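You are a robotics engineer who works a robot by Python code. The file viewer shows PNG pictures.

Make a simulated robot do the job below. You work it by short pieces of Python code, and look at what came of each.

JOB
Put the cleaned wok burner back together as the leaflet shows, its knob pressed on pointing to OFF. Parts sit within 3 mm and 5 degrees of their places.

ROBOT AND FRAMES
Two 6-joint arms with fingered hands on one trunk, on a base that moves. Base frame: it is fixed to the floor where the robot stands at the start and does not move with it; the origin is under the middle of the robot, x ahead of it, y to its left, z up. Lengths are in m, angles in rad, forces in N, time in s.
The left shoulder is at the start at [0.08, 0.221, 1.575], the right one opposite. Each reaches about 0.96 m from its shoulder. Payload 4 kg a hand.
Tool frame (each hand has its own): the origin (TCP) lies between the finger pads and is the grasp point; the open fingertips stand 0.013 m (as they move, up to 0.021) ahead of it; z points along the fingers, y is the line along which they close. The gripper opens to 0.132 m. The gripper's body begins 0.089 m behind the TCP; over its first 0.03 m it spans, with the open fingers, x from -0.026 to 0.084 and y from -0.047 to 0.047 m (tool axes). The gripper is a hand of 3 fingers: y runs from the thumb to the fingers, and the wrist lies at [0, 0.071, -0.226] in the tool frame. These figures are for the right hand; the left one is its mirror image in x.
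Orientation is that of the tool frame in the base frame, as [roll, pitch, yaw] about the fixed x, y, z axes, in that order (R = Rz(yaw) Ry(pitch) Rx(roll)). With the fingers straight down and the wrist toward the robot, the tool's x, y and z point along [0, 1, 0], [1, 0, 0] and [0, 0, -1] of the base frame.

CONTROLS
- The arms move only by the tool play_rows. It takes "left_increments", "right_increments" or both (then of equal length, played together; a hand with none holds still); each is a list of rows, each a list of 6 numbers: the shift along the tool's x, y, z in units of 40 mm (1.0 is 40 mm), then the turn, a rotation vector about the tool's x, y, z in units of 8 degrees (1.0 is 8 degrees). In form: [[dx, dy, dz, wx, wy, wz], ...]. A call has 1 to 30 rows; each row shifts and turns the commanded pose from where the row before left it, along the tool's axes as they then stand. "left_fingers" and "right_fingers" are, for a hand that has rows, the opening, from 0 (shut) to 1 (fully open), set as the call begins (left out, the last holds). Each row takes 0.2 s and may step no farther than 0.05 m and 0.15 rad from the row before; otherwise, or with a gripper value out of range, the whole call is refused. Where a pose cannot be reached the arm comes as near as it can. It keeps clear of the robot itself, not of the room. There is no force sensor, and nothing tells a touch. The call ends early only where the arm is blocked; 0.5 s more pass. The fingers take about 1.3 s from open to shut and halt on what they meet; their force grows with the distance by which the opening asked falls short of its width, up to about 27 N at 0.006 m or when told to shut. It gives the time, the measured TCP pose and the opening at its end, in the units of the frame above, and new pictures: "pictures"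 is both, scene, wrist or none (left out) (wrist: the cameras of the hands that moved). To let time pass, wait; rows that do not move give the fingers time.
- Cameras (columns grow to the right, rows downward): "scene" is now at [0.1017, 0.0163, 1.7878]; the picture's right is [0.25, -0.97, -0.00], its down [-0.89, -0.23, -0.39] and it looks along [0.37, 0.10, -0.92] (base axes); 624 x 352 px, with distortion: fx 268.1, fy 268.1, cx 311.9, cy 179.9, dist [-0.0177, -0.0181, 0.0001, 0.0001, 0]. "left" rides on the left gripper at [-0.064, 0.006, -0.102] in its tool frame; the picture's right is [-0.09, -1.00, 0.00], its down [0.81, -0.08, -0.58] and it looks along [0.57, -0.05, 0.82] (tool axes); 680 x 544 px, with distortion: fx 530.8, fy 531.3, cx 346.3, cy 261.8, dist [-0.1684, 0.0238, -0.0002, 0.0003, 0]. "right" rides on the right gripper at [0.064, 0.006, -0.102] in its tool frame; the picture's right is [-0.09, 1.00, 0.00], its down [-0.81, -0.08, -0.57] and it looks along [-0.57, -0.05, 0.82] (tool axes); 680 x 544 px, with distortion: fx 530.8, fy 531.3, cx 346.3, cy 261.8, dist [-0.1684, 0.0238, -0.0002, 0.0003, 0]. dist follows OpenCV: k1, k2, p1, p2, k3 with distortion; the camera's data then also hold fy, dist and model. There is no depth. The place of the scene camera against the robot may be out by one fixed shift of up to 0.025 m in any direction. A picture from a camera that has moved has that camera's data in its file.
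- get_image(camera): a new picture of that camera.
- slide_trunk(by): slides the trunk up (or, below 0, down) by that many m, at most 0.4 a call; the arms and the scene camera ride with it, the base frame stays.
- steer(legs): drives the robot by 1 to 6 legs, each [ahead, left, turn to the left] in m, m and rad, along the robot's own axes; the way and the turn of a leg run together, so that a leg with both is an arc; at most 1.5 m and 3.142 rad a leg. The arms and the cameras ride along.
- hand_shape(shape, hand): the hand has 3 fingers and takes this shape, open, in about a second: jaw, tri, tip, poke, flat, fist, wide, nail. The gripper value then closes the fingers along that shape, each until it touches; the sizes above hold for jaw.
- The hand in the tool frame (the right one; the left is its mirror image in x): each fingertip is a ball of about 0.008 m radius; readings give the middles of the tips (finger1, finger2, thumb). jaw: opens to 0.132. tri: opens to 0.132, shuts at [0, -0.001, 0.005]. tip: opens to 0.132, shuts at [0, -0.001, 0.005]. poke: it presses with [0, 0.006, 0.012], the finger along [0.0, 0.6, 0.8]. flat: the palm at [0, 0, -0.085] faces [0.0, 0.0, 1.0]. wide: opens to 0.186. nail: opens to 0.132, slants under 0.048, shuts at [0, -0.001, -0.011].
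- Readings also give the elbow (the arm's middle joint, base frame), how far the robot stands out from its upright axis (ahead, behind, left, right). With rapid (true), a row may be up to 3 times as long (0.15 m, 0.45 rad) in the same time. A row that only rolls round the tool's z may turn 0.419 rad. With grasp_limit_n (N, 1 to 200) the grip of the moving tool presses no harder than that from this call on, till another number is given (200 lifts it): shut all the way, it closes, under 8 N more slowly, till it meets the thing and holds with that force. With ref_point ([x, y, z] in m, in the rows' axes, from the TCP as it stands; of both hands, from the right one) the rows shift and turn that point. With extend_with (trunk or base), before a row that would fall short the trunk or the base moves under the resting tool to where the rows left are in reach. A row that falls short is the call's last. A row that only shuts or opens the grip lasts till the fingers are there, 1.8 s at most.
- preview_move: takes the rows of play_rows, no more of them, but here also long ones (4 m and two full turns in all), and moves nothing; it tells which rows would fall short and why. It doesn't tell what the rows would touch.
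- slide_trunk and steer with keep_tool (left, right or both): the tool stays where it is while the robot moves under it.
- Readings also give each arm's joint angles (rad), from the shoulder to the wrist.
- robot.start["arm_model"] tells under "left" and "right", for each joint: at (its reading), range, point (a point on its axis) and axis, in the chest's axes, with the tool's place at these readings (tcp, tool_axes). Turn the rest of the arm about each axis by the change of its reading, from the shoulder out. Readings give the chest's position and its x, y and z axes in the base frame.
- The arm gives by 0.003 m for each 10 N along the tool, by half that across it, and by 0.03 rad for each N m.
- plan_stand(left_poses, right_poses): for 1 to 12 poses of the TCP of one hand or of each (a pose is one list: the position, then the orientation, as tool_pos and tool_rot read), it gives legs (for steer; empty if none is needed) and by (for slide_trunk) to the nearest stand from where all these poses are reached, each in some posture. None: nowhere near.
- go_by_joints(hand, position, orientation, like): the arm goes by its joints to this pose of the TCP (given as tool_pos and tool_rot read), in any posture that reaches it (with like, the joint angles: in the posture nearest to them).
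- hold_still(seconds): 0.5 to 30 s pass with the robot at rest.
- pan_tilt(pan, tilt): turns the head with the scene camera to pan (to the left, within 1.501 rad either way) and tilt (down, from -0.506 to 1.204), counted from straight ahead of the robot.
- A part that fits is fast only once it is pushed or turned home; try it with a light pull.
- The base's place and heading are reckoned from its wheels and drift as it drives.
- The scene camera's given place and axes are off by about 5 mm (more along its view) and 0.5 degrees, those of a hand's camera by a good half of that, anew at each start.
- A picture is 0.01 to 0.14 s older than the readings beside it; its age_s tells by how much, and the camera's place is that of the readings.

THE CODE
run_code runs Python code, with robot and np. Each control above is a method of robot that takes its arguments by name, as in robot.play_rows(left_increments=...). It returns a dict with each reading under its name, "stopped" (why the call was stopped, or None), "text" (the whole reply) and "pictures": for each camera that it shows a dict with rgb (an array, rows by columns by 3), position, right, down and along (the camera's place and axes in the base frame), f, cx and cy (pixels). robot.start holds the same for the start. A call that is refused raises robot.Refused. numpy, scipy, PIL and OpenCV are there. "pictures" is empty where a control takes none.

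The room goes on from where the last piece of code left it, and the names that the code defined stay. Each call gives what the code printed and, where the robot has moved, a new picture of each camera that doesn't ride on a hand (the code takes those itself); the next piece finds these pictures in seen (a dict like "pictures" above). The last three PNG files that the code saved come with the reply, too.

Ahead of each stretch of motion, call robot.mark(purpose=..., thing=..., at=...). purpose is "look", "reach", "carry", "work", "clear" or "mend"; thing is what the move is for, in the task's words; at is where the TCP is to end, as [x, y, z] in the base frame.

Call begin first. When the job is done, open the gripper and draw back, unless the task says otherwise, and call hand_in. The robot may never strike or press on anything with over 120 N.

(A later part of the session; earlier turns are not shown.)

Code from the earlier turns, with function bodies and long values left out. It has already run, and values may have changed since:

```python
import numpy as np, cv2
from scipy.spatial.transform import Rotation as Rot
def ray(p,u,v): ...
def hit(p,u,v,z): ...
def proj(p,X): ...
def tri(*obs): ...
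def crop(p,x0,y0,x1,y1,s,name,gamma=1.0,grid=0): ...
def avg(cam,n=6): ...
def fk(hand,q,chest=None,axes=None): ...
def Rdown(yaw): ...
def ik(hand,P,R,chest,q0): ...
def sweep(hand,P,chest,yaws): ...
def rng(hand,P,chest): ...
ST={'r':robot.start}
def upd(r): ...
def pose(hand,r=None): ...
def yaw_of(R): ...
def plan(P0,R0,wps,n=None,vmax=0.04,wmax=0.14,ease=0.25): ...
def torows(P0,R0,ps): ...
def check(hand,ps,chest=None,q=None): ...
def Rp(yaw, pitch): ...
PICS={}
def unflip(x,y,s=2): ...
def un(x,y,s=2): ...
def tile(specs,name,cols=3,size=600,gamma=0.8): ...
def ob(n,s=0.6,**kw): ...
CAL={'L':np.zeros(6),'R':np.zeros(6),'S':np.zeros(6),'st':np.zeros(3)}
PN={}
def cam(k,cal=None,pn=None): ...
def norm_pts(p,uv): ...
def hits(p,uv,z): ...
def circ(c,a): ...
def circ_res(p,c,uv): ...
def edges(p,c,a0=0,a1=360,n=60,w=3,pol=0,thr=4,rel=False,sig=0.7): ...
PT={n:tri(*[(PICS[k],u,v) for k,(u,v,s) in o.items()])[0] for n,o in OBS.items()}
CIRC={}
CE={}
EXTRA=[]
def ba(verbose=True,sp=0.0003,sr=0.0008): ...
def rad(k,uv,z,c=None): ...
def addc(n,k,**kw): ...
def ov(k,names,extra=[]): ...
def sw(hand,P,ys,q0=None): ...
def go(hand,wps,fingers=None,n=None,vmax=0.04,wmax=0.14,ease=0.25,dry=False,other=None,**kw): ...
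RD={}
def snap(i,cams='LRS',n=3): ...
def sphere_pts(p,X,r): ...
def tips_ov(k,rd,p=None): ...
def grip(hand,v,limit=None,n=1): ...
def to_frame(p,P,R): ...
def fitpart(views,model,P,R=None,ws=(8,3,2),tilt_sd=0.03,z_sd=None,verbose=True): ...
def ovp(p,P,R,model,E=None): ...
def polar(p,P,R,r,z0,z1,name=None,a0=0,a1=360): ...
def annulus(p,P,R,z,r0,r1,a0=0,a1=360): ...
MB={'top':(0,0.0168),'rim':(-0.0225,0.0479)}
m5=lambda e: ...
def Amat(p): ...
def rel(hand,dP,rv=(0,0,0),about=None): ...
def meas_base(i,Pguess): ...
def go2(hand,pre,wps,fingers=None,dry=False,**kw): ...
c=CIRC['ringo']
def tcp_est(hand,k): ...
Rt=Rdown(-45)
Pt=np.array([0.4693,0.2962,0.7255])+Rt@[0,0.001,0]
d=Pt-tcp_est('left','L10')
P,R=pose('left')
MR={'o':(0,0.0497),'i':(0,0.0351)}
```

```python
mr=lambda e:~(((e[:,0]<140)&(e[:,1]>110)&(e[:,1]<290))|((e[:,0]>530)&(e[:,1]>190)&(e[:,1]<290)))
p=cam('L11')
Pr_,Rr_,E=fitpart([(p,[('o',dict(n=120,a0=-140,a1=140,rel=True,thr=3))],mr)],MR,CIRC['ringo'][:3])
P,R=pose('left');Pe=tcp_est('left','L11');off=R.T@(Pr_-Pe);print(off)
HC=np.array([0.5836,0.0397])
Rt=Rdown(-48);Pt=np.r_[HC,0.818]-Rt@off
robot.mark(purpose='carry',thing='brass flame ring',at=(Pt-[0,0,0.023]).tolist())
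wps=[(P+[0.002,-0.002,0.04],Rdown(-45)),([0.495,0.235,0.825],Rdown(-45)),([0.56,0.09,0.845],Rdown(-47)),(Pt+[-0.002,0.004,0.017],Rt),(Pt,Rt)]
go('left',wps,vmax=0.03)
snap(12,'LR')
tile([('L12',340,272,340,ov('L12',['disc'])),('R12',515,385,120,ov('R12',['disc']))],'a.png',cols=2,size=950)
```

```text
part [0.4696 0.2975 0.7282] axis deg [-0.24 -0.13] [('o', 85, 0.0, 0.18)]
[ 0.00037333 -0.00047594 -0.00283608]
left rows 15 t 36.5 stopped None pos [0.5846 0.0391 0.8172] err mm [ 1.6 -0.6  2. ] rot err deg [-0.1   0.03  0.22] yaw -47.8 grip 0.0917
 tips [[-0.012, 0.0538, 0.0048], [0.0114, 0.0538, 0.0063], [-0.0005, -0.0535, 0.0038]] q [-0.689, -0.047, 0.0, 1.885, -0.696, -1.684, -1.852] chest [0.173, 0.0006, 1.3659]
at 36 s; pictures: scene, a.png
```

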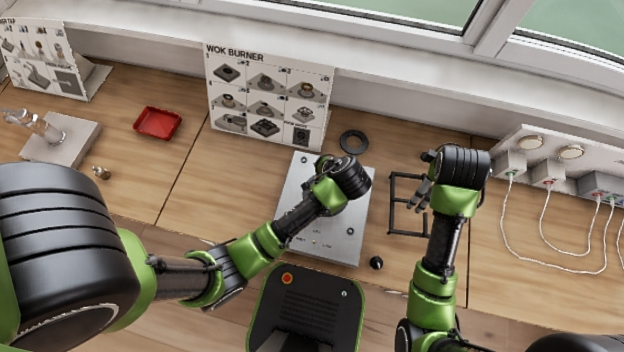

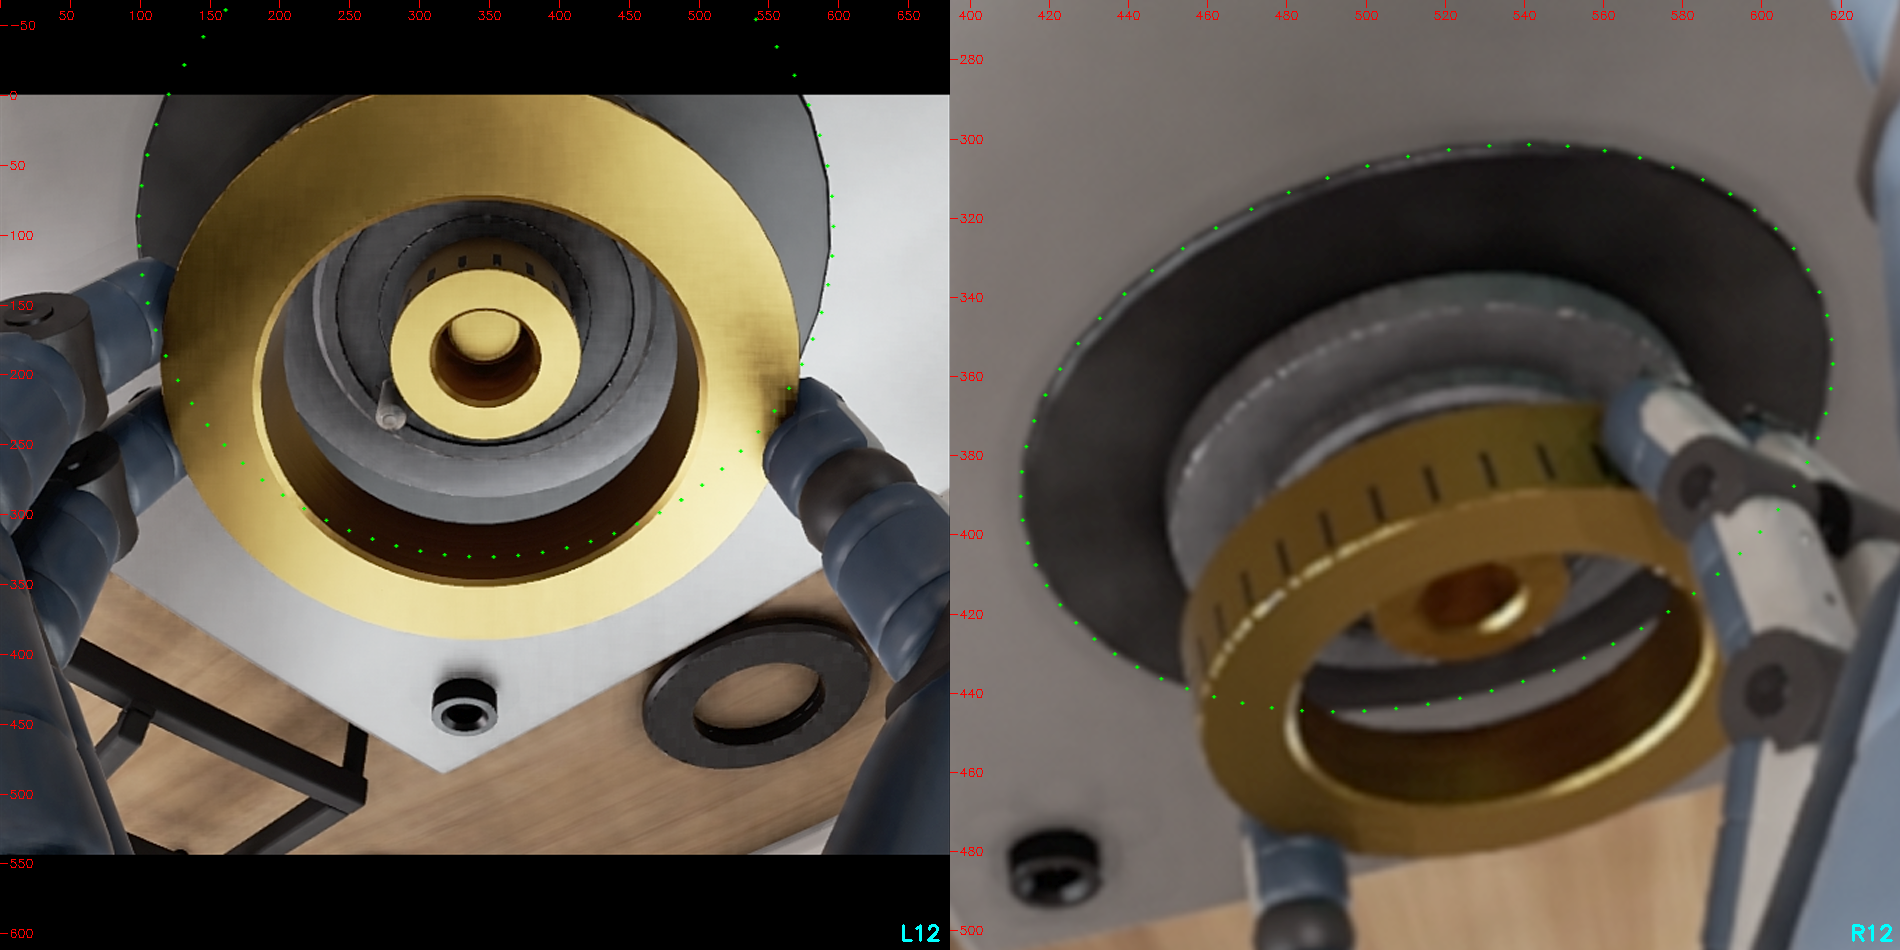

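```python
CROWN=np.r_[HC,0.8002]
def meas_ring(i,Pg):
    pl=cam('L%d'%i);pr=cam('R%d'%i)
    Pa,Ra,E=fitpart([(pl,[('o',dict(n=120,a0=-140,a1=140,rel=True,thr=3))],mr)],MR,Pg,ws=(8,3,2))
    Pc,Rc,Ec=fitpart([(pl,[('top',dict(n=60,a0=-120,a1=120,rel=True,thr=5,pol=-1))],None)],MB,CROWN,ws=(7,3,2),tilt_sd=0.001,z_sd=0.002)
    Pr,Rr,E2=fitpart([(pr,[('o',dict(a0=-90,a1=90,rel=True,wmax=4,thr=2))],lambda e:~((e[:,0]>580)|((e[:,0]<500)&(e[:,0]>465)&(e[:,1]>proj(pr,Pa)[0,1]+15))))],MR,Pa,tilt_sd=0.005,z_sd=0.0003)
    Pd2,Rd2,Ed2=fitpart([(pr,[('d',dict(a0=70,a1=290,rel=True,pol=1,wmax=3))],lambda e:(e[:,1]<420)&~((e[:,0]>590)&(e[:,1]>350)))],{'d':(0,0.0748)},CIRC['disc'][:3],tilt_sd=0.001,z_sd=0.0003)
    print('L: ring top-crown',((Pa-Pc)*1e3).round(1),'bottom',((Pa+Ra@[0,0,-.017]-Pc)*1e3).round(1),' R: ring-disc',((Pr-Pd2)*1e3).round(1))
    tile([(pl,340,190,250,ovp(pl,Pa,Ra,MR,E)+ovp(pl,Pc,Rc,MB,Ec)),(pr,515,395,110,ovp(pr,Pr,Rr,MR,E2)+ovp(pr,Pd2,Rd2,{'d':(0,0.0748)},Ed2))],'a.png',cols=2,size=900)
    return Pa,Ra,Pc
P,R=pose('left')
Pa,Ra,Pc=meas_ring(12,tcp_est('left','L12')+R@off)
```

```text
part [0.5829 0.0389 0.8197] axis deg [-0.2   0.05] [('o', 85, 0.02, 0.13)]
part [0.5832 0.04   0.7997] axis deg [0. 0.] [('top', 60, 0.0, 0.14)]
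part [0.5839 0.0389 0.8197] axis deg [-0.  0.] [('o', 27, 0.06, 0.4)]
part [0.5838 0.0389 0.7686] axis deg [ 0. -0.] [('d', 52, 0.05, 0.3)]
L: ring top-crown [-0.3 -1.1 20.1] bottom [-0.3 -1.1  3.1]  R: ring-disc [ 0.1 -0.1 51.1]
at 36 s; pictures: a.png
```

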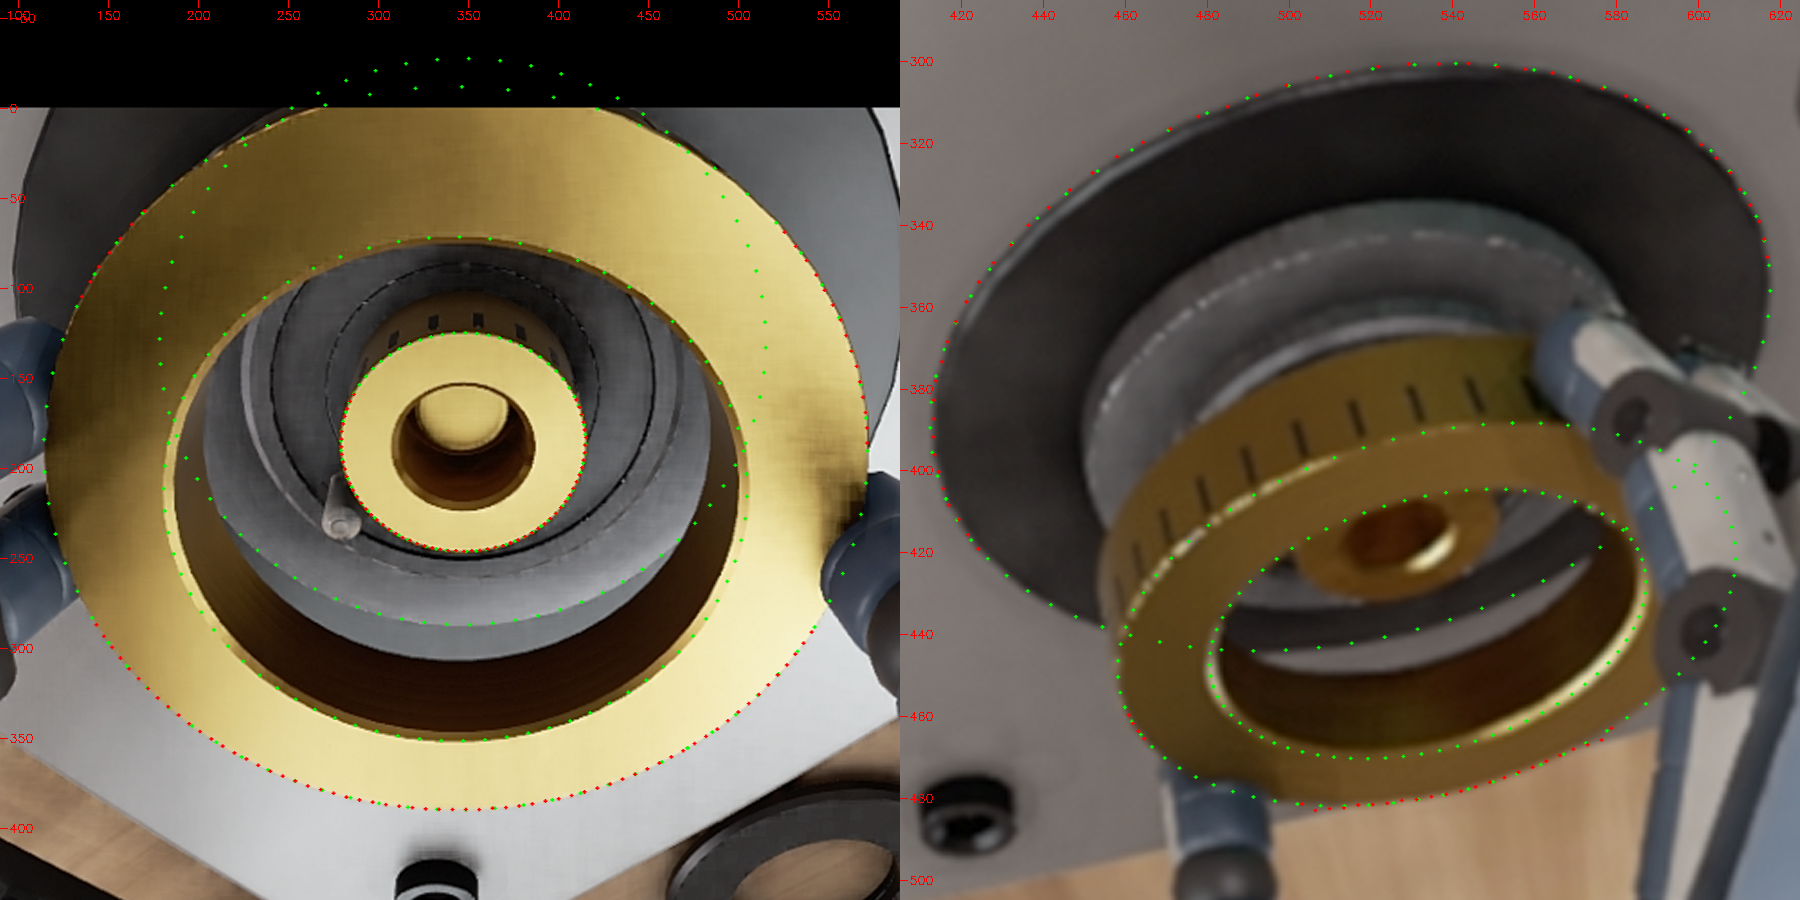

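```python
go('left',[rel('left',[0.0002,0.0007,-0.008]),rel('left',[0.0002,0.0007,-0.0258])],n=7,ease=0.3)
snap(13,'LR')
Pa,Ra,Pc=meas_ring(13,Pa+[0,0.0007,-0.025])
```

```text
left rows 7 t 38.1 stopped None pos [0.5848 0.039  0.7936] err mm [ 0.  -0.8  2.2] rot err deg [-0.   -0.17  0.  ] yaw -47.8 grip 0.0913
 tips [[-0.012, 0.0538, 0.0048], [0.0114, 0.0538, 0.0063], [-0.0005, -0.0535, 0.0038]] q [-0.686, -0.054, 0.0, 1.822, -0.691, -1.625, -1.808] chest [0.1725, 0.0007, 1.366]
part [0.5842 0.039  0.7971] axis deg [-0.18 -0.08] [('o', 85, 0.01, 0.14)]
part [0.5838 0.0391 0.8011] axis deg [ 0. -0.] [('top', 60, -0.01, 0.13)]
part [0.5852 0.0374 0.7971] axis deg [-0. -0.] [('o', 33, 0.0, 0.46)]
part [0.5838 0.0391 0.7686] axis deg [ 0. -0.] [('d', 52, 0.1, 0.57)]
L: ring top-crown [ 0.4 -0.1 -4. ] bottom [  0.5  -0.1 -21. ]  R: ring-disc [ 1.4 -1.7 28.5]
at 38 s; pictures: scene, a.png
```

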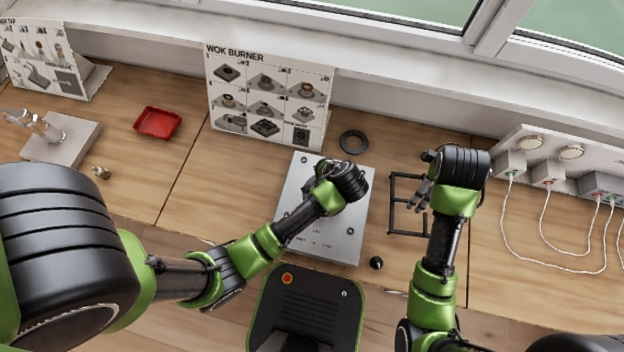

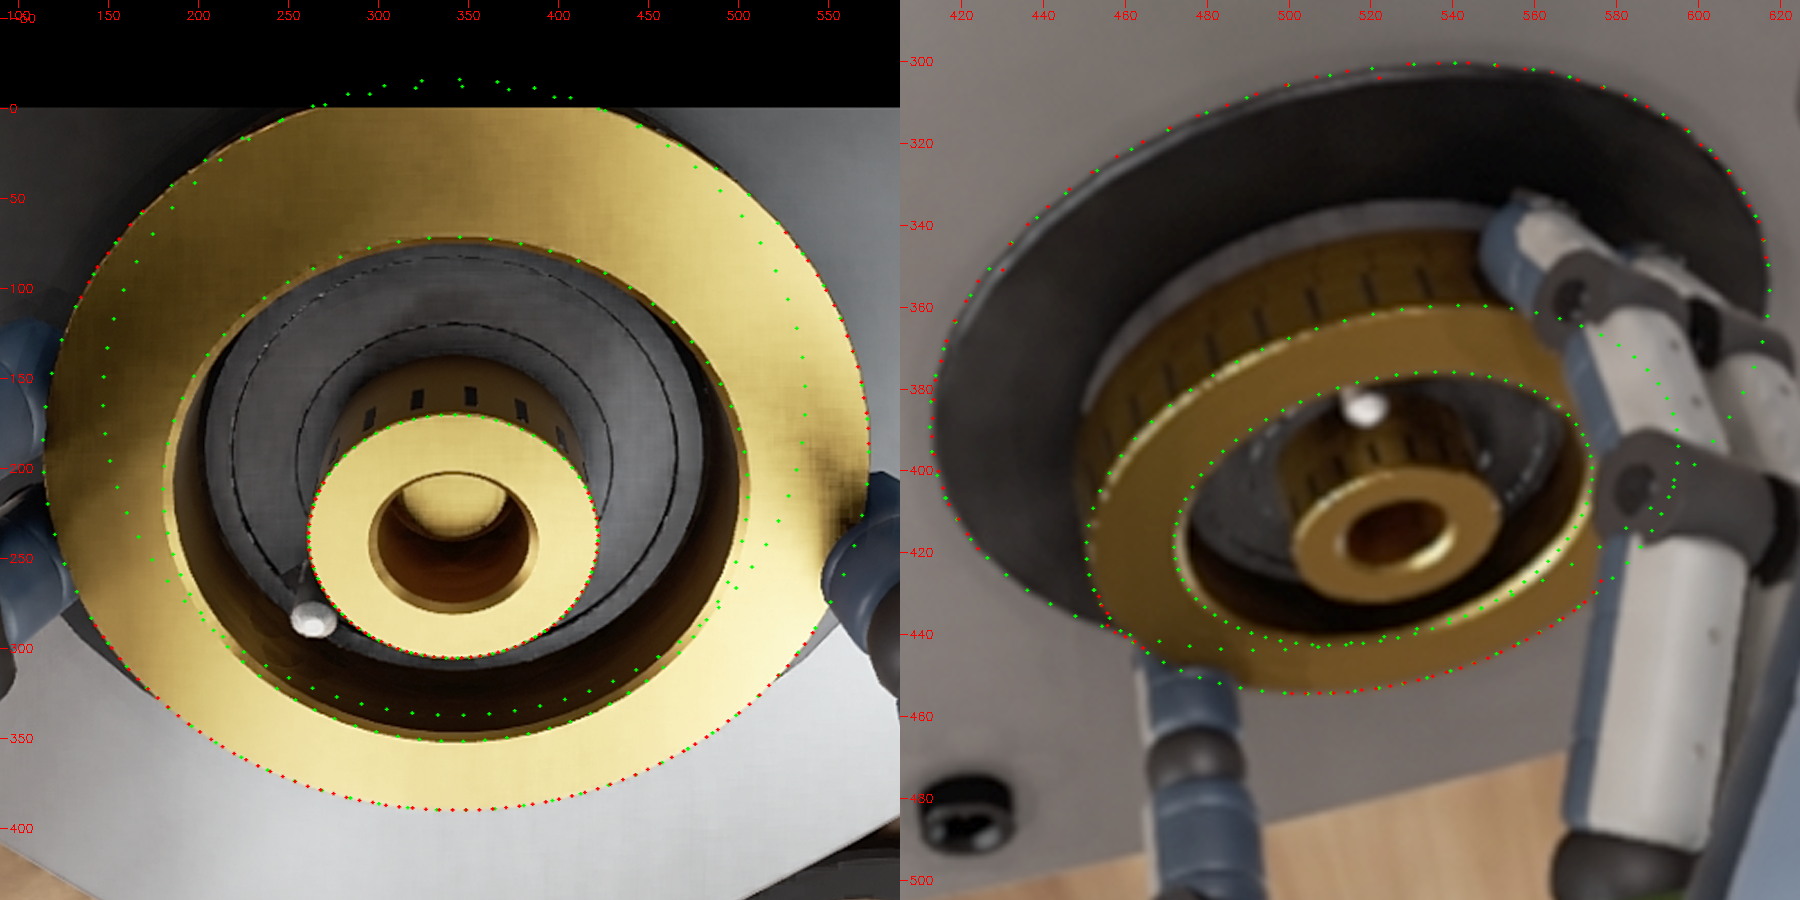

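```python
tile([('L12',541,427,90,ov('L12',['capo'])),('R3',199,360,70,ov('R3',['capo']))],'a.png',cols=2,size=950,gamma=.55)
tile([('L13',340,272,340)],'b.png',cols=1,size=1000,gamma=.7)
print('wall',[hit(cam('R2'),u,v,0.7105).round(3) for u,v in[(0,66),(100,207),(235,410)]])
print('stand',[hit(cam('R2'),u,v,0.7105).round(3) for u,v in[(333,284),(199,323)]])
# sill edges: lines parallel to y, from two left views
def yline(*obs):
    A=[];b=[]
    for k,u,v in obs:
        o,d=ray(cam(k),u,v);n=np.array([d[2],-d[0]]);n/=np.linalg.norm(n);A.append(n);b.append(n@o[[0,2]])
    return np.linalg.lstsq(np.array(A),np.array(b),rcond=None)[0].round(3)
print('sill top front',yline(('L1',*unflip(400,138)),('L2',*unflip(400,347,2.5))))
print('sill bottom front',yline(('L1',*unflip(400,178)),('L2',*unflip(400,412,2.5))))
print('leaflet TL',tri((cam('L1'),*unflip(514,117)),(cam('L2'),*unflip(489,322,2.5))))
print('leaflet TR',hit(cam('R2'),*un(362,995),0.985))
```

```text
wall [array([ 0.98 , -0.283,  0.71 ]), array([ 0.97 , -0.097,  0.71 ]), array([0.984, 0.276, 0.71 ])]
stand [array([0.755, 0.102, 0.71 ]), array([0.946, 0.101, 0.71 ])]
sill top front [0.92 0.95]
sill bottom front [0.908 0.931]
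leaflet TL (array([0.90174656, 0.51932078, 0.97337967]), [0.0003439419525212718, 0.00034394195252135184])
leaflet TR [0.88981054 0.08442048 0.985     ]
at 38 s; pictures: a.png, b.png
```

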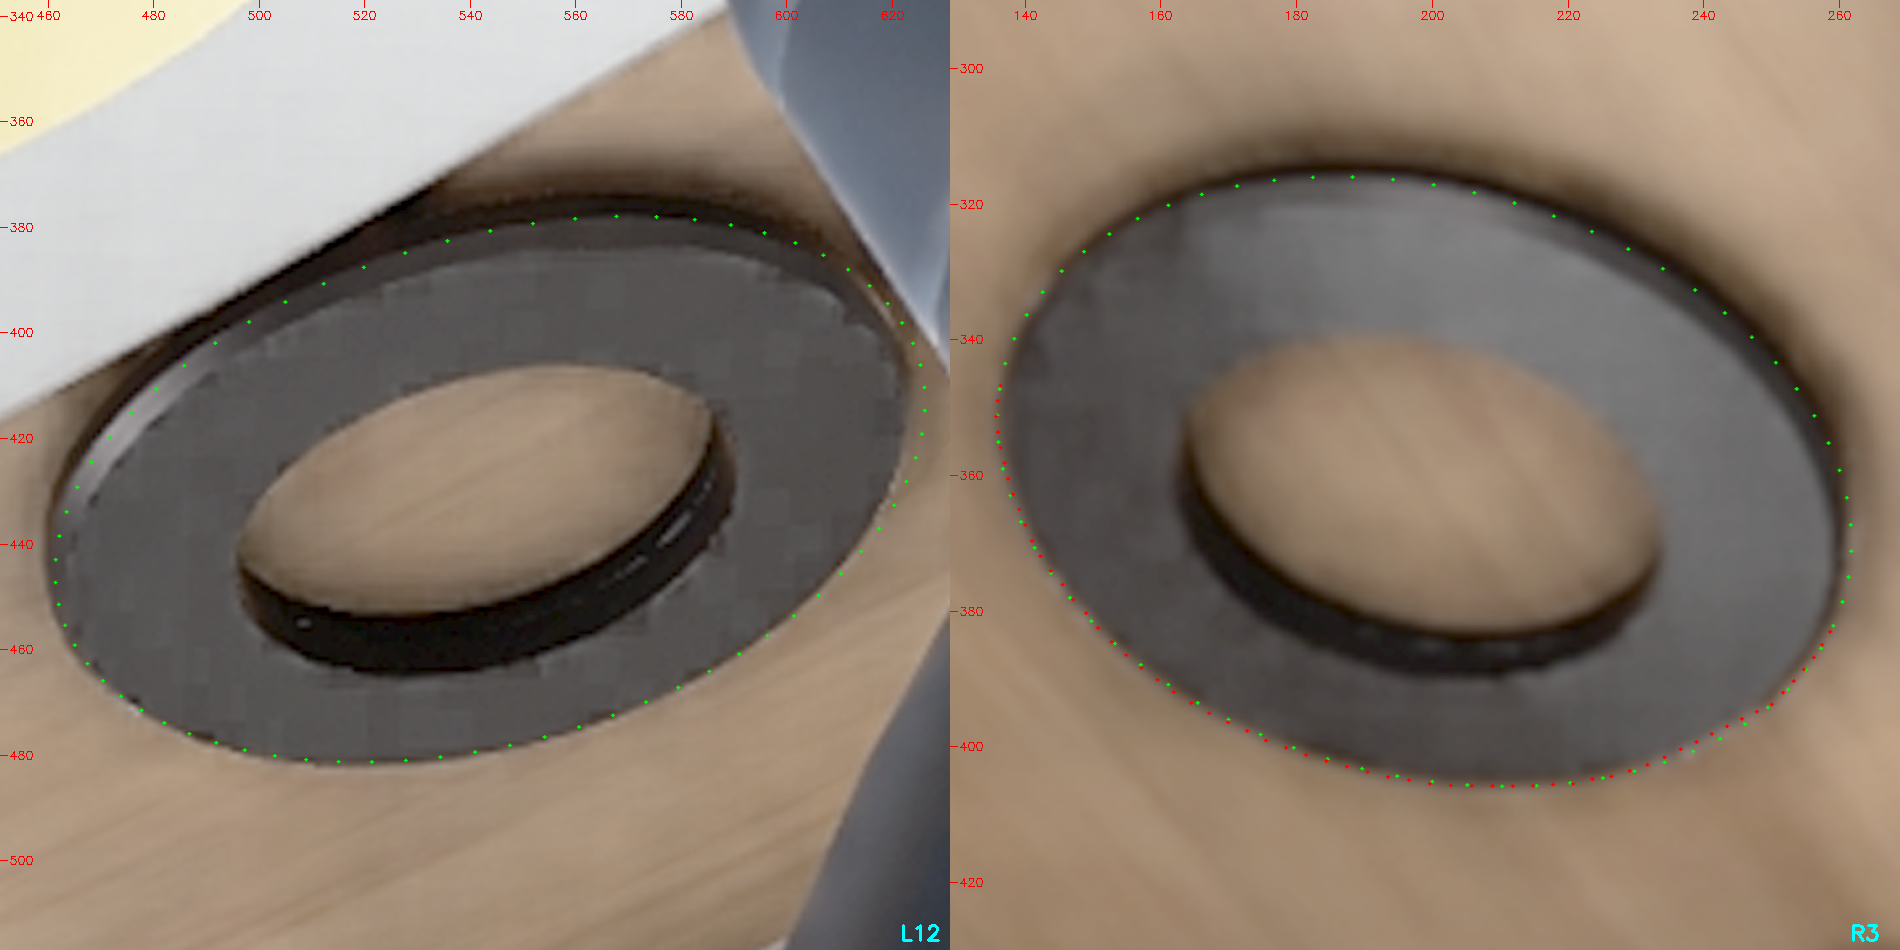

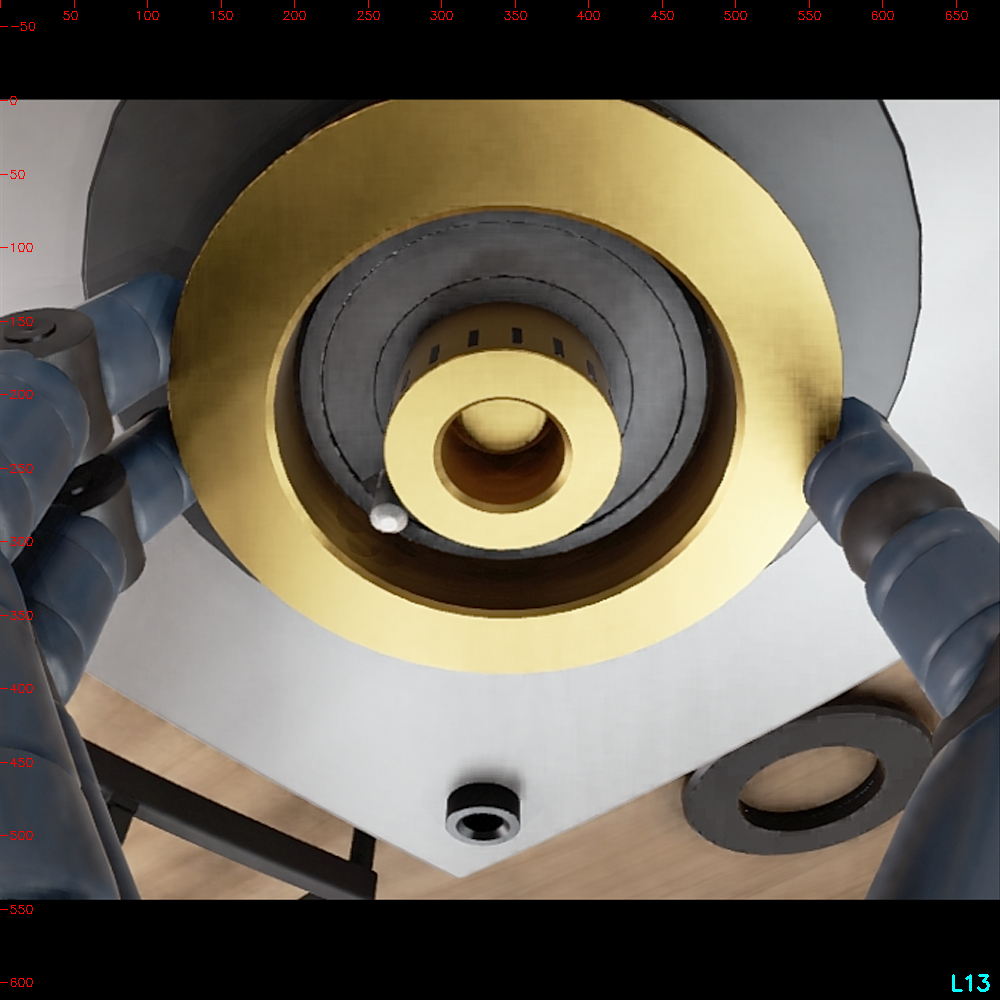

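```python
ob('sBR',L12=(333,444.5),s=1.0)
addc('disc','L12',w=3,pol=1);e=CE['disc']['L12'];CE['disc']['L12']=e[((e[:,0]<130)&(e[:,1]<110))|((e[:,0]>565)&(e[:,1]<170))]
CIRC['capi']=np.array([0.826,-0.011,0.7205,0.030])
CE.pop('capo')
for it in range(2):
    for k in['L12','R2','R3','R1']:
        e1=edges(cam(k),CIRC['capi'],a0=110,a1=250,rel=True,w=4-2*it,pol=-1,n=30);e2=edges(cam(k),CIRC['capi'],a0=-65,a1=65,rel=True,w=3-it,pol=1,n=30,thr=2)
        CE.setdefault('capi',{})[k]=np.vstack([e1,e2])
    ba(verbose=False,sp=0.0007,sr=0.001)
c=CIRC['capi'];print(c.round(4),CIRC['disc'].round(4),PT['sBR'].round(4),(CAL['L']*1e3).round(1),(CAL['R']*1e3).round(1))
p=cam('L12')
for dz in[0.008,0.01,0.012]: print('inner bottom',dz,rad('L12',[(530,453.5),(560,448)],c[2]-dz,c))
print('top flat outer',rad('L12',[(570,384),(520,394),(520,482)],c[2],c))
for dz in[0.002,0.003,0.004]: print('chamfer low edge',dz,rad('L12',[(570,377.5),(520,385)],c[2]-dz,c))
for dz in[0.005,0.006,0.007]: print('side low edge',dz,rad('L12',[(570,373.5),(520,379)],c[2]-dz,c))
print('silh',rad('L12',[(459.3,440),(623,405)],c[2]-0.004,c))
tile([('L12',541,427,90,ov('L12',['capi',[c[0],c[1],c[2]-.003,0.053],[c[0],c[1],c[2]-.006,0.053]])),('R3',199,360,70,ov('R3',['capi',[c[0],c[1],c[2]-.003,0.053]]))],'a.png',cols=2,size=950,gamma=.45)
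```

```text
[ 0.8261 -0.0121  0.7195  0.0306] [0.5835 0.0399 0.7686 0.0749] [ 0.6819 -0.0574  0.7753] [-0.9  1.   2.8 -0.4  5.3 -3.2] [-0.8  3.4  0.5  2.2  2.4  2.2]
inner bottom 0.008 [0.0286 0.0314]
inner bottom 0.01 [0.0316 0.0345]
inner bottom 0.012 [0.0346 0.0377]
top flat outer [0.0503 0.0495 0.0511]
chamfer low edge 0.002 [0.0536 0.0547]
chamfer low edge 0.003 [0.0525 0.0534]
chamfer low edge 0.004 [0.0515 0.0522]
side low edge 0.005 [0.0538 0.056 ]
side low edge 0.006 [0.0527 0.0548]
side low edge 0.007 [0.0517 0.0536]
silh [0.053  0.0537]
at 38 s; pictures: a.png
```

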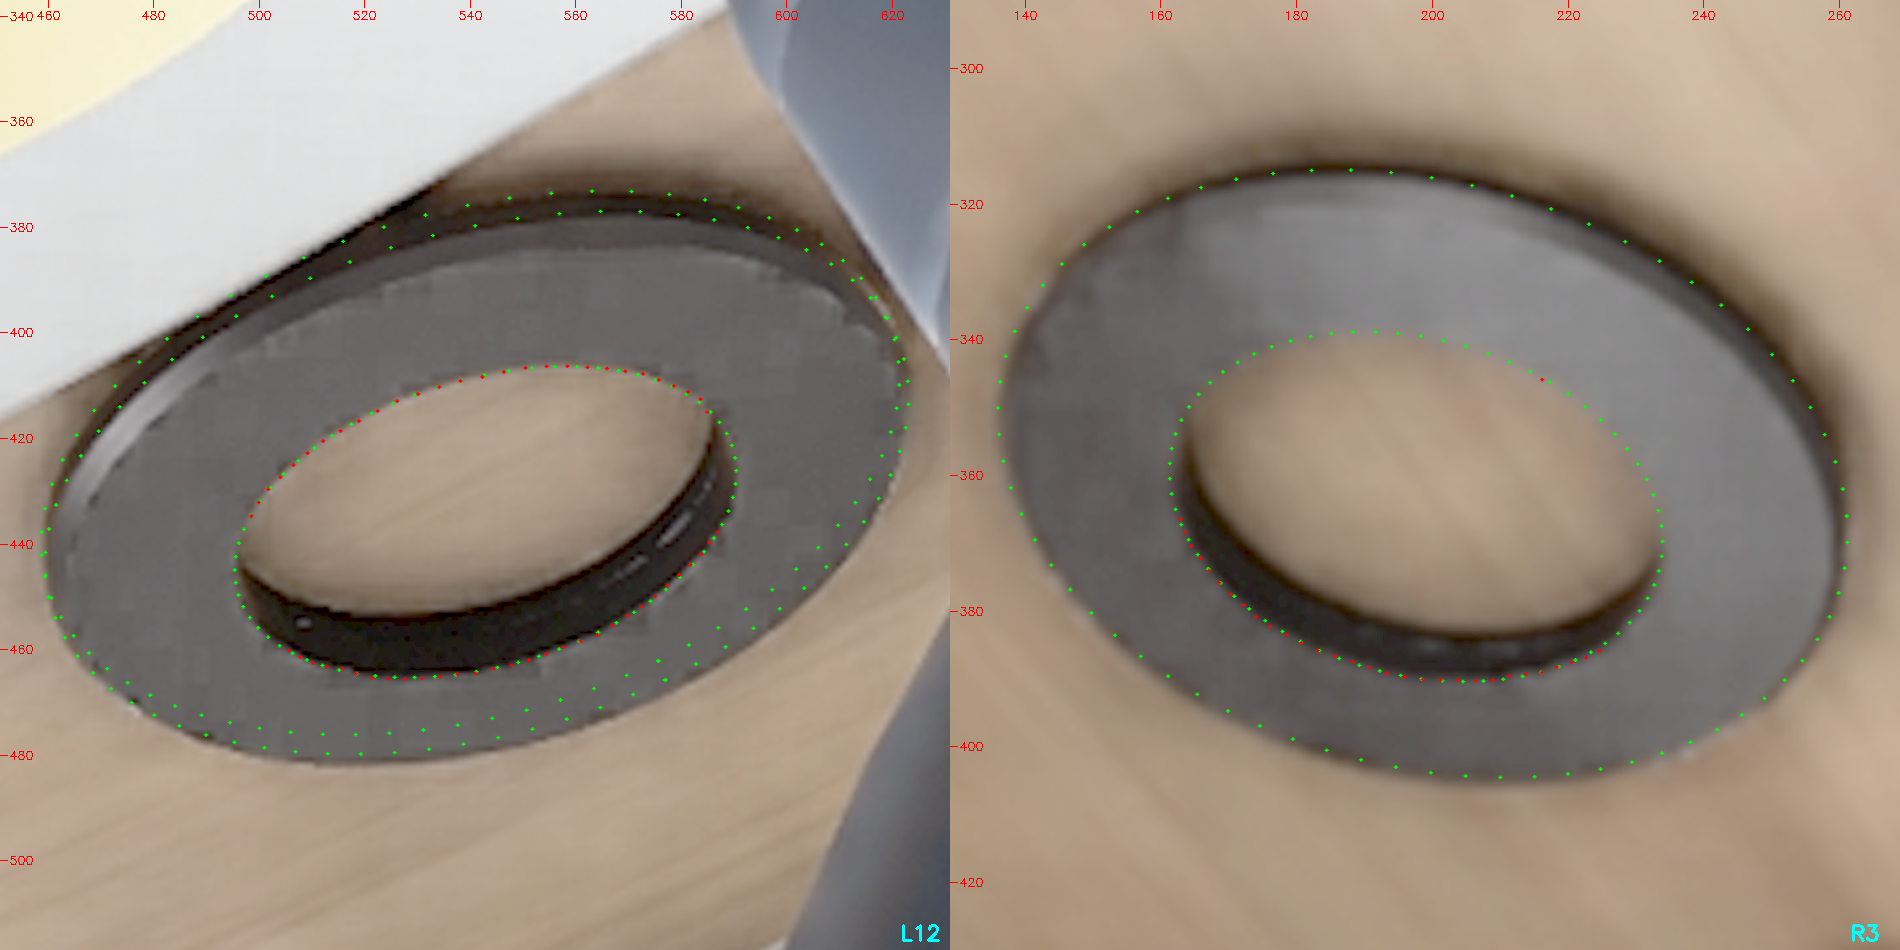

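```python
P,R=pose('left')
preL=[(P+[0,0,0.0002],R),(P+[0,0,0.001],R)]
wL=[(P+[0,0.002,0.035],Rdown(-48)),([0.56,0.17,0.88],Rp(-60,3)),([0.535,0.285,0.91],Rp(-70,10))]
psL=preL+plan(*preL[-1],wL,vmax=0.035)
PR,RR=pose('right')
wR=[([0.76,-0.10,0.87],Rdown(258)),([0.82,-0.02,0.80],Rdown(260)),([0.8261,-0.0121,0.762],Rdown(260))]
pr_=plan(PR,RR,wR,vmax=0.035)
n=max(len(psL),len(pr_)+4)
psR=[(PR,RR)]*(n-len(pr_))+pr_; psL=psL+[psL[-1]]*(n-len(psL))
print(n);check('left',psL);check('right',psR)
def links(hand,ps):
    q=np.array(ST['r'][hand+'_joint angles']);ch=np.array(ST['r']['chest position']);out=[]
    for p,R in ps:
        q,e=ik(hand,p,R,ch,q);T,_,pts=fk(hand,q)
        a=np.vstack([np.linspace(pts[3],pts[5],12),np.linspace(pts[5],T,8)])+ch;out.append(a)
    return out
print([round(float(np.linalg.norm(a[:,None]-b[None],axis=2).min()),2) for a,b in zip(links('left',psL),links('right',psR))])
rl=torows(P,R,psL);rr=torows(PR,RR,psR)
print(robot.preview_move(left_increments=rl,right_increments=rr)['text'])
def vcam(hand,P,R):
    k='L4' if hand=='left' else 'R6';Pk,Rk=pose(hand,RD[int(k[1:])]);q=to_frame(PICS[k],Pk,Rk)
    return to_frame(q,-R.T@P,R.T)
print(proj(vcam('left',*psL[-1]),np.array([[0.5835,0.04,0.8],[0.427,0.039,0.783],[0.427,0.039,0.82],[0.682,0.138,0.776],[0.486,0.138,0.776],[0.486,-0.058,0.776]])).round())
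```

```text
16
left 0 [0.585 0.039 0.794] -48 [-0.68 -0.04  0.    1.81 -0.69 -1.62 -1.81] 0.0
left 3 [0.585 0.041 0.826] -48 [-0.68 -0.03  0.    1.89 -0.69 -1.69 -1.88] 0.0
left 6 [0.573 0.106 0.864] -55 [-0.52 -0.17  0.    2.14 -0.61 -1.6  -2.14] 0.0
left 9 [0.553 0.202 0.89 ] -63 [-0.15 -0.34  0.    2.36 -0.33 -1.4  -2.53] 0.0
left 12 [0.537 0.274 0.908] -69 [ 0.28 -0.37  0.    2.43  0.07 -1.35 -2.99] 0.0
left 13 [0.535 0.285 0.91 ] -70 [ 0.31 -0.37  0.    2.44  0.08 -1.36 -3.  ] 0.0074
left 14 [0.535 0.285 0.91 ] -70 [ 0.31 -0.37  0.    2.44  0.08 -1.36 -3.  ] 0.0074
left 15 [0.535 0.285 0.91 ] -70 [ 0.31 -0.37  0.    2.44  0.08 -1.36 -3.  ] 0.0074
right 0 [ 0.62  -0.209  0.92 ] -105 [-0.09 -0.11  0.    2.26 -0.23 -1.49 -2.84] 0.0
right 3 [ 0.62  -0.209  0.92 ] -105 [-0.09 -0.11  0.    2.26 -0.23 -1.49 -2.84] 0.0
right 6 [ 0.677 -0.171  0.909] -104 [-0.18  0.03  0.    2.07 -0.27 -1.45 -2.78] 0.0
right 9 [ 0.753 -0.107  0.874] -102 [-0.28  0.23  0.    1.72 -0.32 -1.32 -2.67] 0.0
right 12 [ 0.812 -0.032  0.82 ] -100 [-0.39  0.42  0.    1.27 -0.39 -1.11 -2.5 ] 0.0
right 15 [ 0.826 -0.012  0.762] -100 [-0.41  0.51  0.    0.96 -0.46 -0.92 -2.38] 0.0
[0.2, 0.2, 0.2, 0.2, 0.2, 0.22, 0.24, 0.27, 0.3, 0.32, 0.35, 0.36, 0.37, 0.36, 0.36, 0.36]
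left hand would fall short: row 14 (row 14: joint 6 at its end (1 is at the shoulder); short by 0.011 m and 0.017 rad; no clear posture reaches the last pose from here; it does with the base 0.0 m ahead and 0.1 to the left; it does with the tool turned by [-0.244, -0.087, 0.0] rad about the base axes; with extend_with the robot looks for a place from which the rows are in reach)
left fingertips at the last pose, as now bent (base frame): [[0.481, 0.279, 0.9], [0.49, 0.257, 0.903], [0.587, 0.304, 0.903]]
right fingertips at the last pose, as now bent (base frame): [[0.752, -0.01, 0.756], [0.757, 0.013, 0.756], [0.901, -0.024, 0.758]]
[[262. 385.]
 [ 48. 302.]
 [ 26. 346.]
 [454. 319.]
 [161. 222.]
 [119. 384.]]
at 38 s; pictures: scene
```

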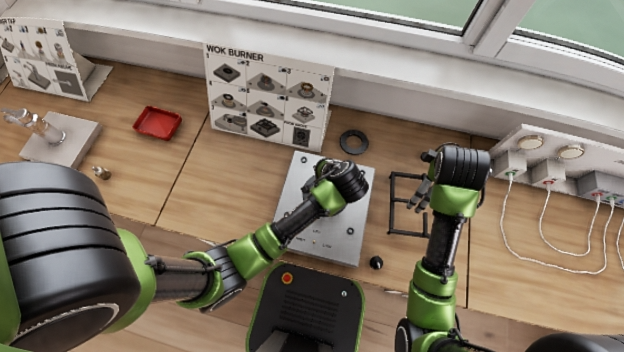

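```python
q0=np.array([0.1,-0.4,0,2.3,-0.3,-1.3,-2.6]);ch=np.array(ST['r']['chest position'])
tg=np.array([[0.5835,0.04,0.8],[0.427,0.039,0.783],[0.427,0.039,0.82]])
for Pp in [(0.48,0.27,0.87),(0.50,0.27,0.88),(0.46,0.26,0.86)]:
    for yw,pt,ro in [(-60,5,0),(-65,5,0),(-65,8,-10),(-65,8,10),(-60,8,-15),(-60,8,15)]:
        Rr=Rp(yw,pt)@Rot.from_euler('x',np.radians(ro)).as_matrix()
        q,e=ik('left',np.array(Pp),Rr,ch,q0)
        print(Pp,yw,pt,ro,q.round(2),round(e,3),proj(vcam('left',np.array(Pp),Rr),tg).round().tolist())
```

```text
(0.48, 0.27, 0.87) -60 5 0 [ 0.18 -0.59  0.    2.45 -0.17 -1.18 -2.76] 0.0 [[272.0, 475.0], [44.0, 362.0], [18.0, 414.0]]
(0.48, 0.27, 0.87) -65 5 0 [ 0.22 -0.59  0.    2.45 -0.08 -1.16 -2.89] 0.0 [[306.0, 478.0], [74.0, 379.0], [52.0, 432.0]]
(0.48, 0.27, 0.87) -65 8 -10 [ 0.33 -0.46  0.    2.4   0.06 -1.41 -2.99] 0.0 [[334.0, 460.0], [124.0, 338.0], [97.0, 385.0]]
(0.48, 0.27, 0.87) -65 8 10 [ 0.23 -0.73  0.    2.46 -0.09 -0.86 -2.84] 0.0 [[279.0, 458.0], [33.0, 392.0], [19.0, 450.0]]
(0.48, 0.27, 0.87) -60 8 -15 [ 0.33 -0.4   0.    2.37  0.04 -1.51 -2.91] 0.0 [[316.0, 453.0], [122.0, 308.0], [89.0, 352.0]]
(0.48, 0.27, 0.87) -60 8 15 [ 0.08 -0.78  0.    2.45 -0.41 -0.78 -2.46] 0.0 [[232.0, 465.0], [-25.0, 399.0], [-37.0, 461.0]]
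(0.5, 0.27, 0.88) -60 5 0 [ 0.16 -0.51  0.    2.44 -0.18 -1.25 -2.75] 0.0 [[246.0, 452.0], [19.0, 335.0], [-9.0, 385.0]]
(0.5, 0.27, 0.88) -65 5 0 [ 0.2  -0.52  0.    2.44 -0.09 -1.23 -2.87] 0.0 [[279.0, 457.0], [49.0, 354.0], [24.0, 404.0]]
(0.5, 0.27, 0.88) -65 8 -10 [ 0.3  -0.39  0.    2.39  0.05 -1.46 -2.96] 0.0 [[311.0, 436.0], [104.0, 312.0], [74.0, 356.0]]
(0.5, 0.27, 0.88) -65 8 10 [ 0.2  -0.66  0.    2.46 -0.12 -0.93 -2.81] 0.0 [[251.0, 441.0], [2.0, 369.0], [-14.0, 426.0]]
(0.5, 0.27, 0.88) -60 8 -15 [ 0.3  -0.34  0.    2.35  0.03 -1.56 -2.89] 0.0 [[296.0, 426.0], [105.0, 280.0], [71.0, 321.0]]
(0.5, 0.27, 0.88) -60 8 15 [ 0.07 -0.71  0.    2.45 -0.4  -0.85 -2.49] 0.0 [[202.0, 447.0], [-58.0, 375.0], [-73.0, 435.0]]
(0.46, 0.26, 0.86) -60 5 0 [ 0.14 -0.66  0.    2.45 -0.2  -1.12 -2.7 ] 0.0 [[305.0, 493.0], [74.0, 381.0], [50.0, 437.0]]
(0.46, 0.26, 0.86) -65 5 0 [ 0.18 -0.66  0.    2.45 -0.11 -1.1  -2.84] 0.0 [[340.0, 494.0], [104.0, 396.0], [83.0, 452.0]]
(0.46, 0.26, 0.86) -65 8 -10 [ 0.31 -0.54  0.    2.42  0.06 -1.34 -2.98] 0.0 [[365.0, 481.0], [150.0, 357.0], [123.0, 407.0]]
(0.46, 0.26, 0.86) -65 8 10 [ 0.18 -0.8   0.    2.45 -0.15 -0.78 -2.76] 0.0 [[315.0, 469.0], [68.0, 405.0], [56.0, 466.0]]
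(0.46, 0.26, 0.86) -60 8 -15 [ 0.32 -0.48  0.    2.39  0.04 -1.46 -2.9 ] 0.0 [[344.0, 477.0], [145.0, 330.0], [112.0, 377.0]]
(0.46, 0.26, 0.86) -60 8 15 [-0.02 -0.85  0.    2.43 -0.55 -0.75 -2.29] 0.0 [[268.0, 474.0], [13.0, 413.0], [4.0, 478.0]]
at 38 s; pictures: none, as the robot has not moved
```

```python
Rpark=Rp(-60,10)@Rot.from_euler('x',np.radians(-14)).as_matrix()
Rmid=Rp(-55,4)@Rot.from_euler('x',np.radians(-6)).as_matrix()
wL=[(P+[0,0.002,0.035],Rdown(-48)),([0.53,0.15,0.865],Rmid),([0.46,0.262,0.87],Rpark)]
psL=preL+plan(*preL[-1],wL,vmax=0.035)
n=max(len(psL),len(pr_)+4)
psR=[(PR,RR)]*(n-len(pr_))+pr_; psL=psL+[psL[-1]]*(n-len(psL))
print([round(float(np.linalg.norm(a[:,None]-b[None],axis=2).min()),2) for a,b in zip(links('left',psL),links('right',psR))])
rl=torows(P,R,psL);rr=torows(PR,RR,psR)
t=robot.preview_move(left_increments=rl,right_increments=rr)['text'];print(t)
if t.startswith('every row'):
    robot.mark(purpose='reach',thing='ring cap',at=[0.8261,-0.0121,0.7225])
    r=upd(robot.play_rows(left_increments=rl,right_increments=rr,left_fingers=1.0,right_fingers=1.0));print(r['text'])
    snap(14)
    tile([('L14',340,272,340,ov('L14',['disc'],[PT['spin']])),('R14',340,272,340,ov('R14',['capi'])+tips_ov('R14',RD[14]))],'a.png',cols=2,size=950)
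```

```text
[0.2, 0.2, 0.2, 0.2, 0.2, 0.22, 0.25, 0.28, 0.31, 0.33, 0.35, 0.37, 0.38, 0.38, 0.38, 0.38]
left hand would fall short: row 13, 14 (row 13: the arm would meet the robot's body; short by 0.011 m and 0.017 rad; no clear posture reaches the last pose from here; it does with the base 0.071 m ahead and 0.071 to the left; it does with the tool turned by [-0.244, 0.07, 0.017] rad about the base axes; with extend_with the robot looks for a place from which the rows are in reach)
left fingertips at the last pose, as now bent (base frame): [[0.408, 0.249, 0.873], [0.42, 0.228, 0.876], [0.507, 0.287, 0.85]]
right fingertips at the last pose, as now bent (base frame): [[0.752, -0.01, 0.756], [0.757, 0.013, 0.756], [0.901, -0.024, 0.758]]
at 38 s; pictures: scene
```

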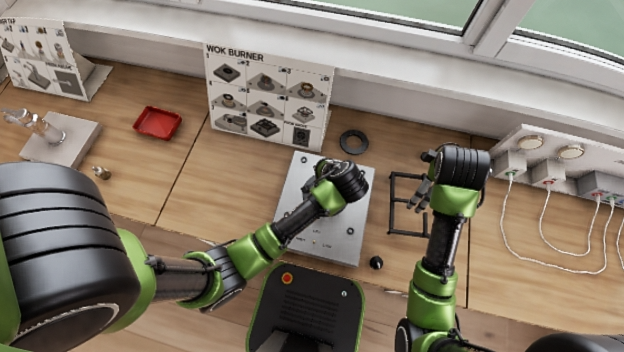

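```python
for Pp,yw,pt,ro in [((0.475,0.26,0.87),-60,8,-14),((0.48,0.26,0.865),-60,8,-15),((0.49,0.265,0.87),-60,8,-15),((0.50,0.27,0.87),-60,8,-17),((0.52,0.27,0.88),-60,5,-10)]:
    Rpark=Rp(yw,pt)@Rot.from_euler('x',np.radians(ro)).as_matrix()
    wL=[(P+[0,0.002,0.035],Rdown(-48)),([0.54,0.15,0.86],Rmid),(Pp,Rpark)]
    psL=preL+plan(*preL[-1],wL,vmax=0.035)
    n=max(len(psL),len(pr_)+4)
    psR=[(PR,RR)]*(n-len(pr_))+pr_; psL=psL+[psL[-1]]*(n-len(psL))
    rl=torows(P,R,psL);rr=torows(PR,RR,psR)
    t=robot.preview_move(left_increments=rl,right_increments=rr)['text'];print(Pp,t[:100],proj(vcam('left',np.array(Pp),Rpark),tg).round().tolist())
    if t.startswith('every row'): break
if t.startswith('every row'):
    robot.mark(purpose='reach',thing='ring cap',at=[0.8261,-0.0121,0.7225])
    r=upd(robot.play_rows(left_increments=rl,right_increments=rr,left_fingers=1.0,right_fingers=1.0));print(r['text'])
    snap(14)
    tile([('L14',340,272,340,ov('L14',['disc'],[PT['spin']])),('R14',340,272,340,ov('R14',['capi'])+tips_ov('R14',RD[14]))],'a.png',cols=2,size=950)
```

```text
(0.475, 0.26, 0.87) left hand would fall short: row 13 (row 13: the arm would meet the robot's body; short by 0.008 m an [[327.0, 453.0], [128.0, 307.0], [95.0, 352.0]]
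(0.48, 0.26, 0.865) left hand would fall short: row 13 (row 13: the arm would meet the robot's body; short by 0.005 m an [[321.0, 456.0], [122.0, 307.0], [87.0, 352.0]]
(0.49, 0.265, 0.87) every row is in reach
left fingertips at the last pose, as now bent (base frame): [[0.438, 0.252, 0. [[307.0, 444.0], [111.0, 296.0], [76.0, 339.0]]
time: 42.8
left_tool_pos: [0.4908, 0.2669, 0.8665]
left_tool_rot: [2.88, -0.142, -1.051]
left_grip_width: 0.131
left_shape: jaw
left_fingertips: [[-0.0115, 0.0742, 0.0053], [0.0125, 0.0743, 0.0049], [0.0, -0.0753, 0.0031]]
left_joint angles: [0.316, -0.393, 0.0, 2.358, 0.04, -1.508, -2.897]
left_elbow: [0.1491, 0.1873, 1.0059]
right_tool_pos: [0.8267, -0.0099, 0.7615]
right_tool_rot: [-3.141, 0.0, -1.747]
right_grip_width: 0.1319
right_shape: jaw
right_fingertips: [[0.0112, 0.0744, 0.0044], [-0.0118, 0.0741, 0.0048], [0.0001, -0.0747, 0.0041]]
right_joint angles: [-0.415, 0.497, 0.0, 0.988, -0.463, -0.929, -2.375]
right_elbow: [0.4466, -0.1362, 1.0527]
left joints allow a turn about the tool's z of: [0.0, -0.873]
right joints allow a turn about the tool's z of: [1.047, -0.349]
trunk travel left (down, up): [-0.618, 0.222]
robot x, y, heading: [0.1721, 0.002, 0.001]
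stands out: [0.742, 0.29, 0.375, 0.314]
chest position: [0.1739, 0.0022, 1.3657]
chest axes: [[1.0, -0.0012, -0.002], [0.0012, 1.0, -0.0007], [0.002, 0.0007, 1.0]]
head pan, tilt: [0.255, 1.169]
at 43 s; pictures: scene, a.png
```

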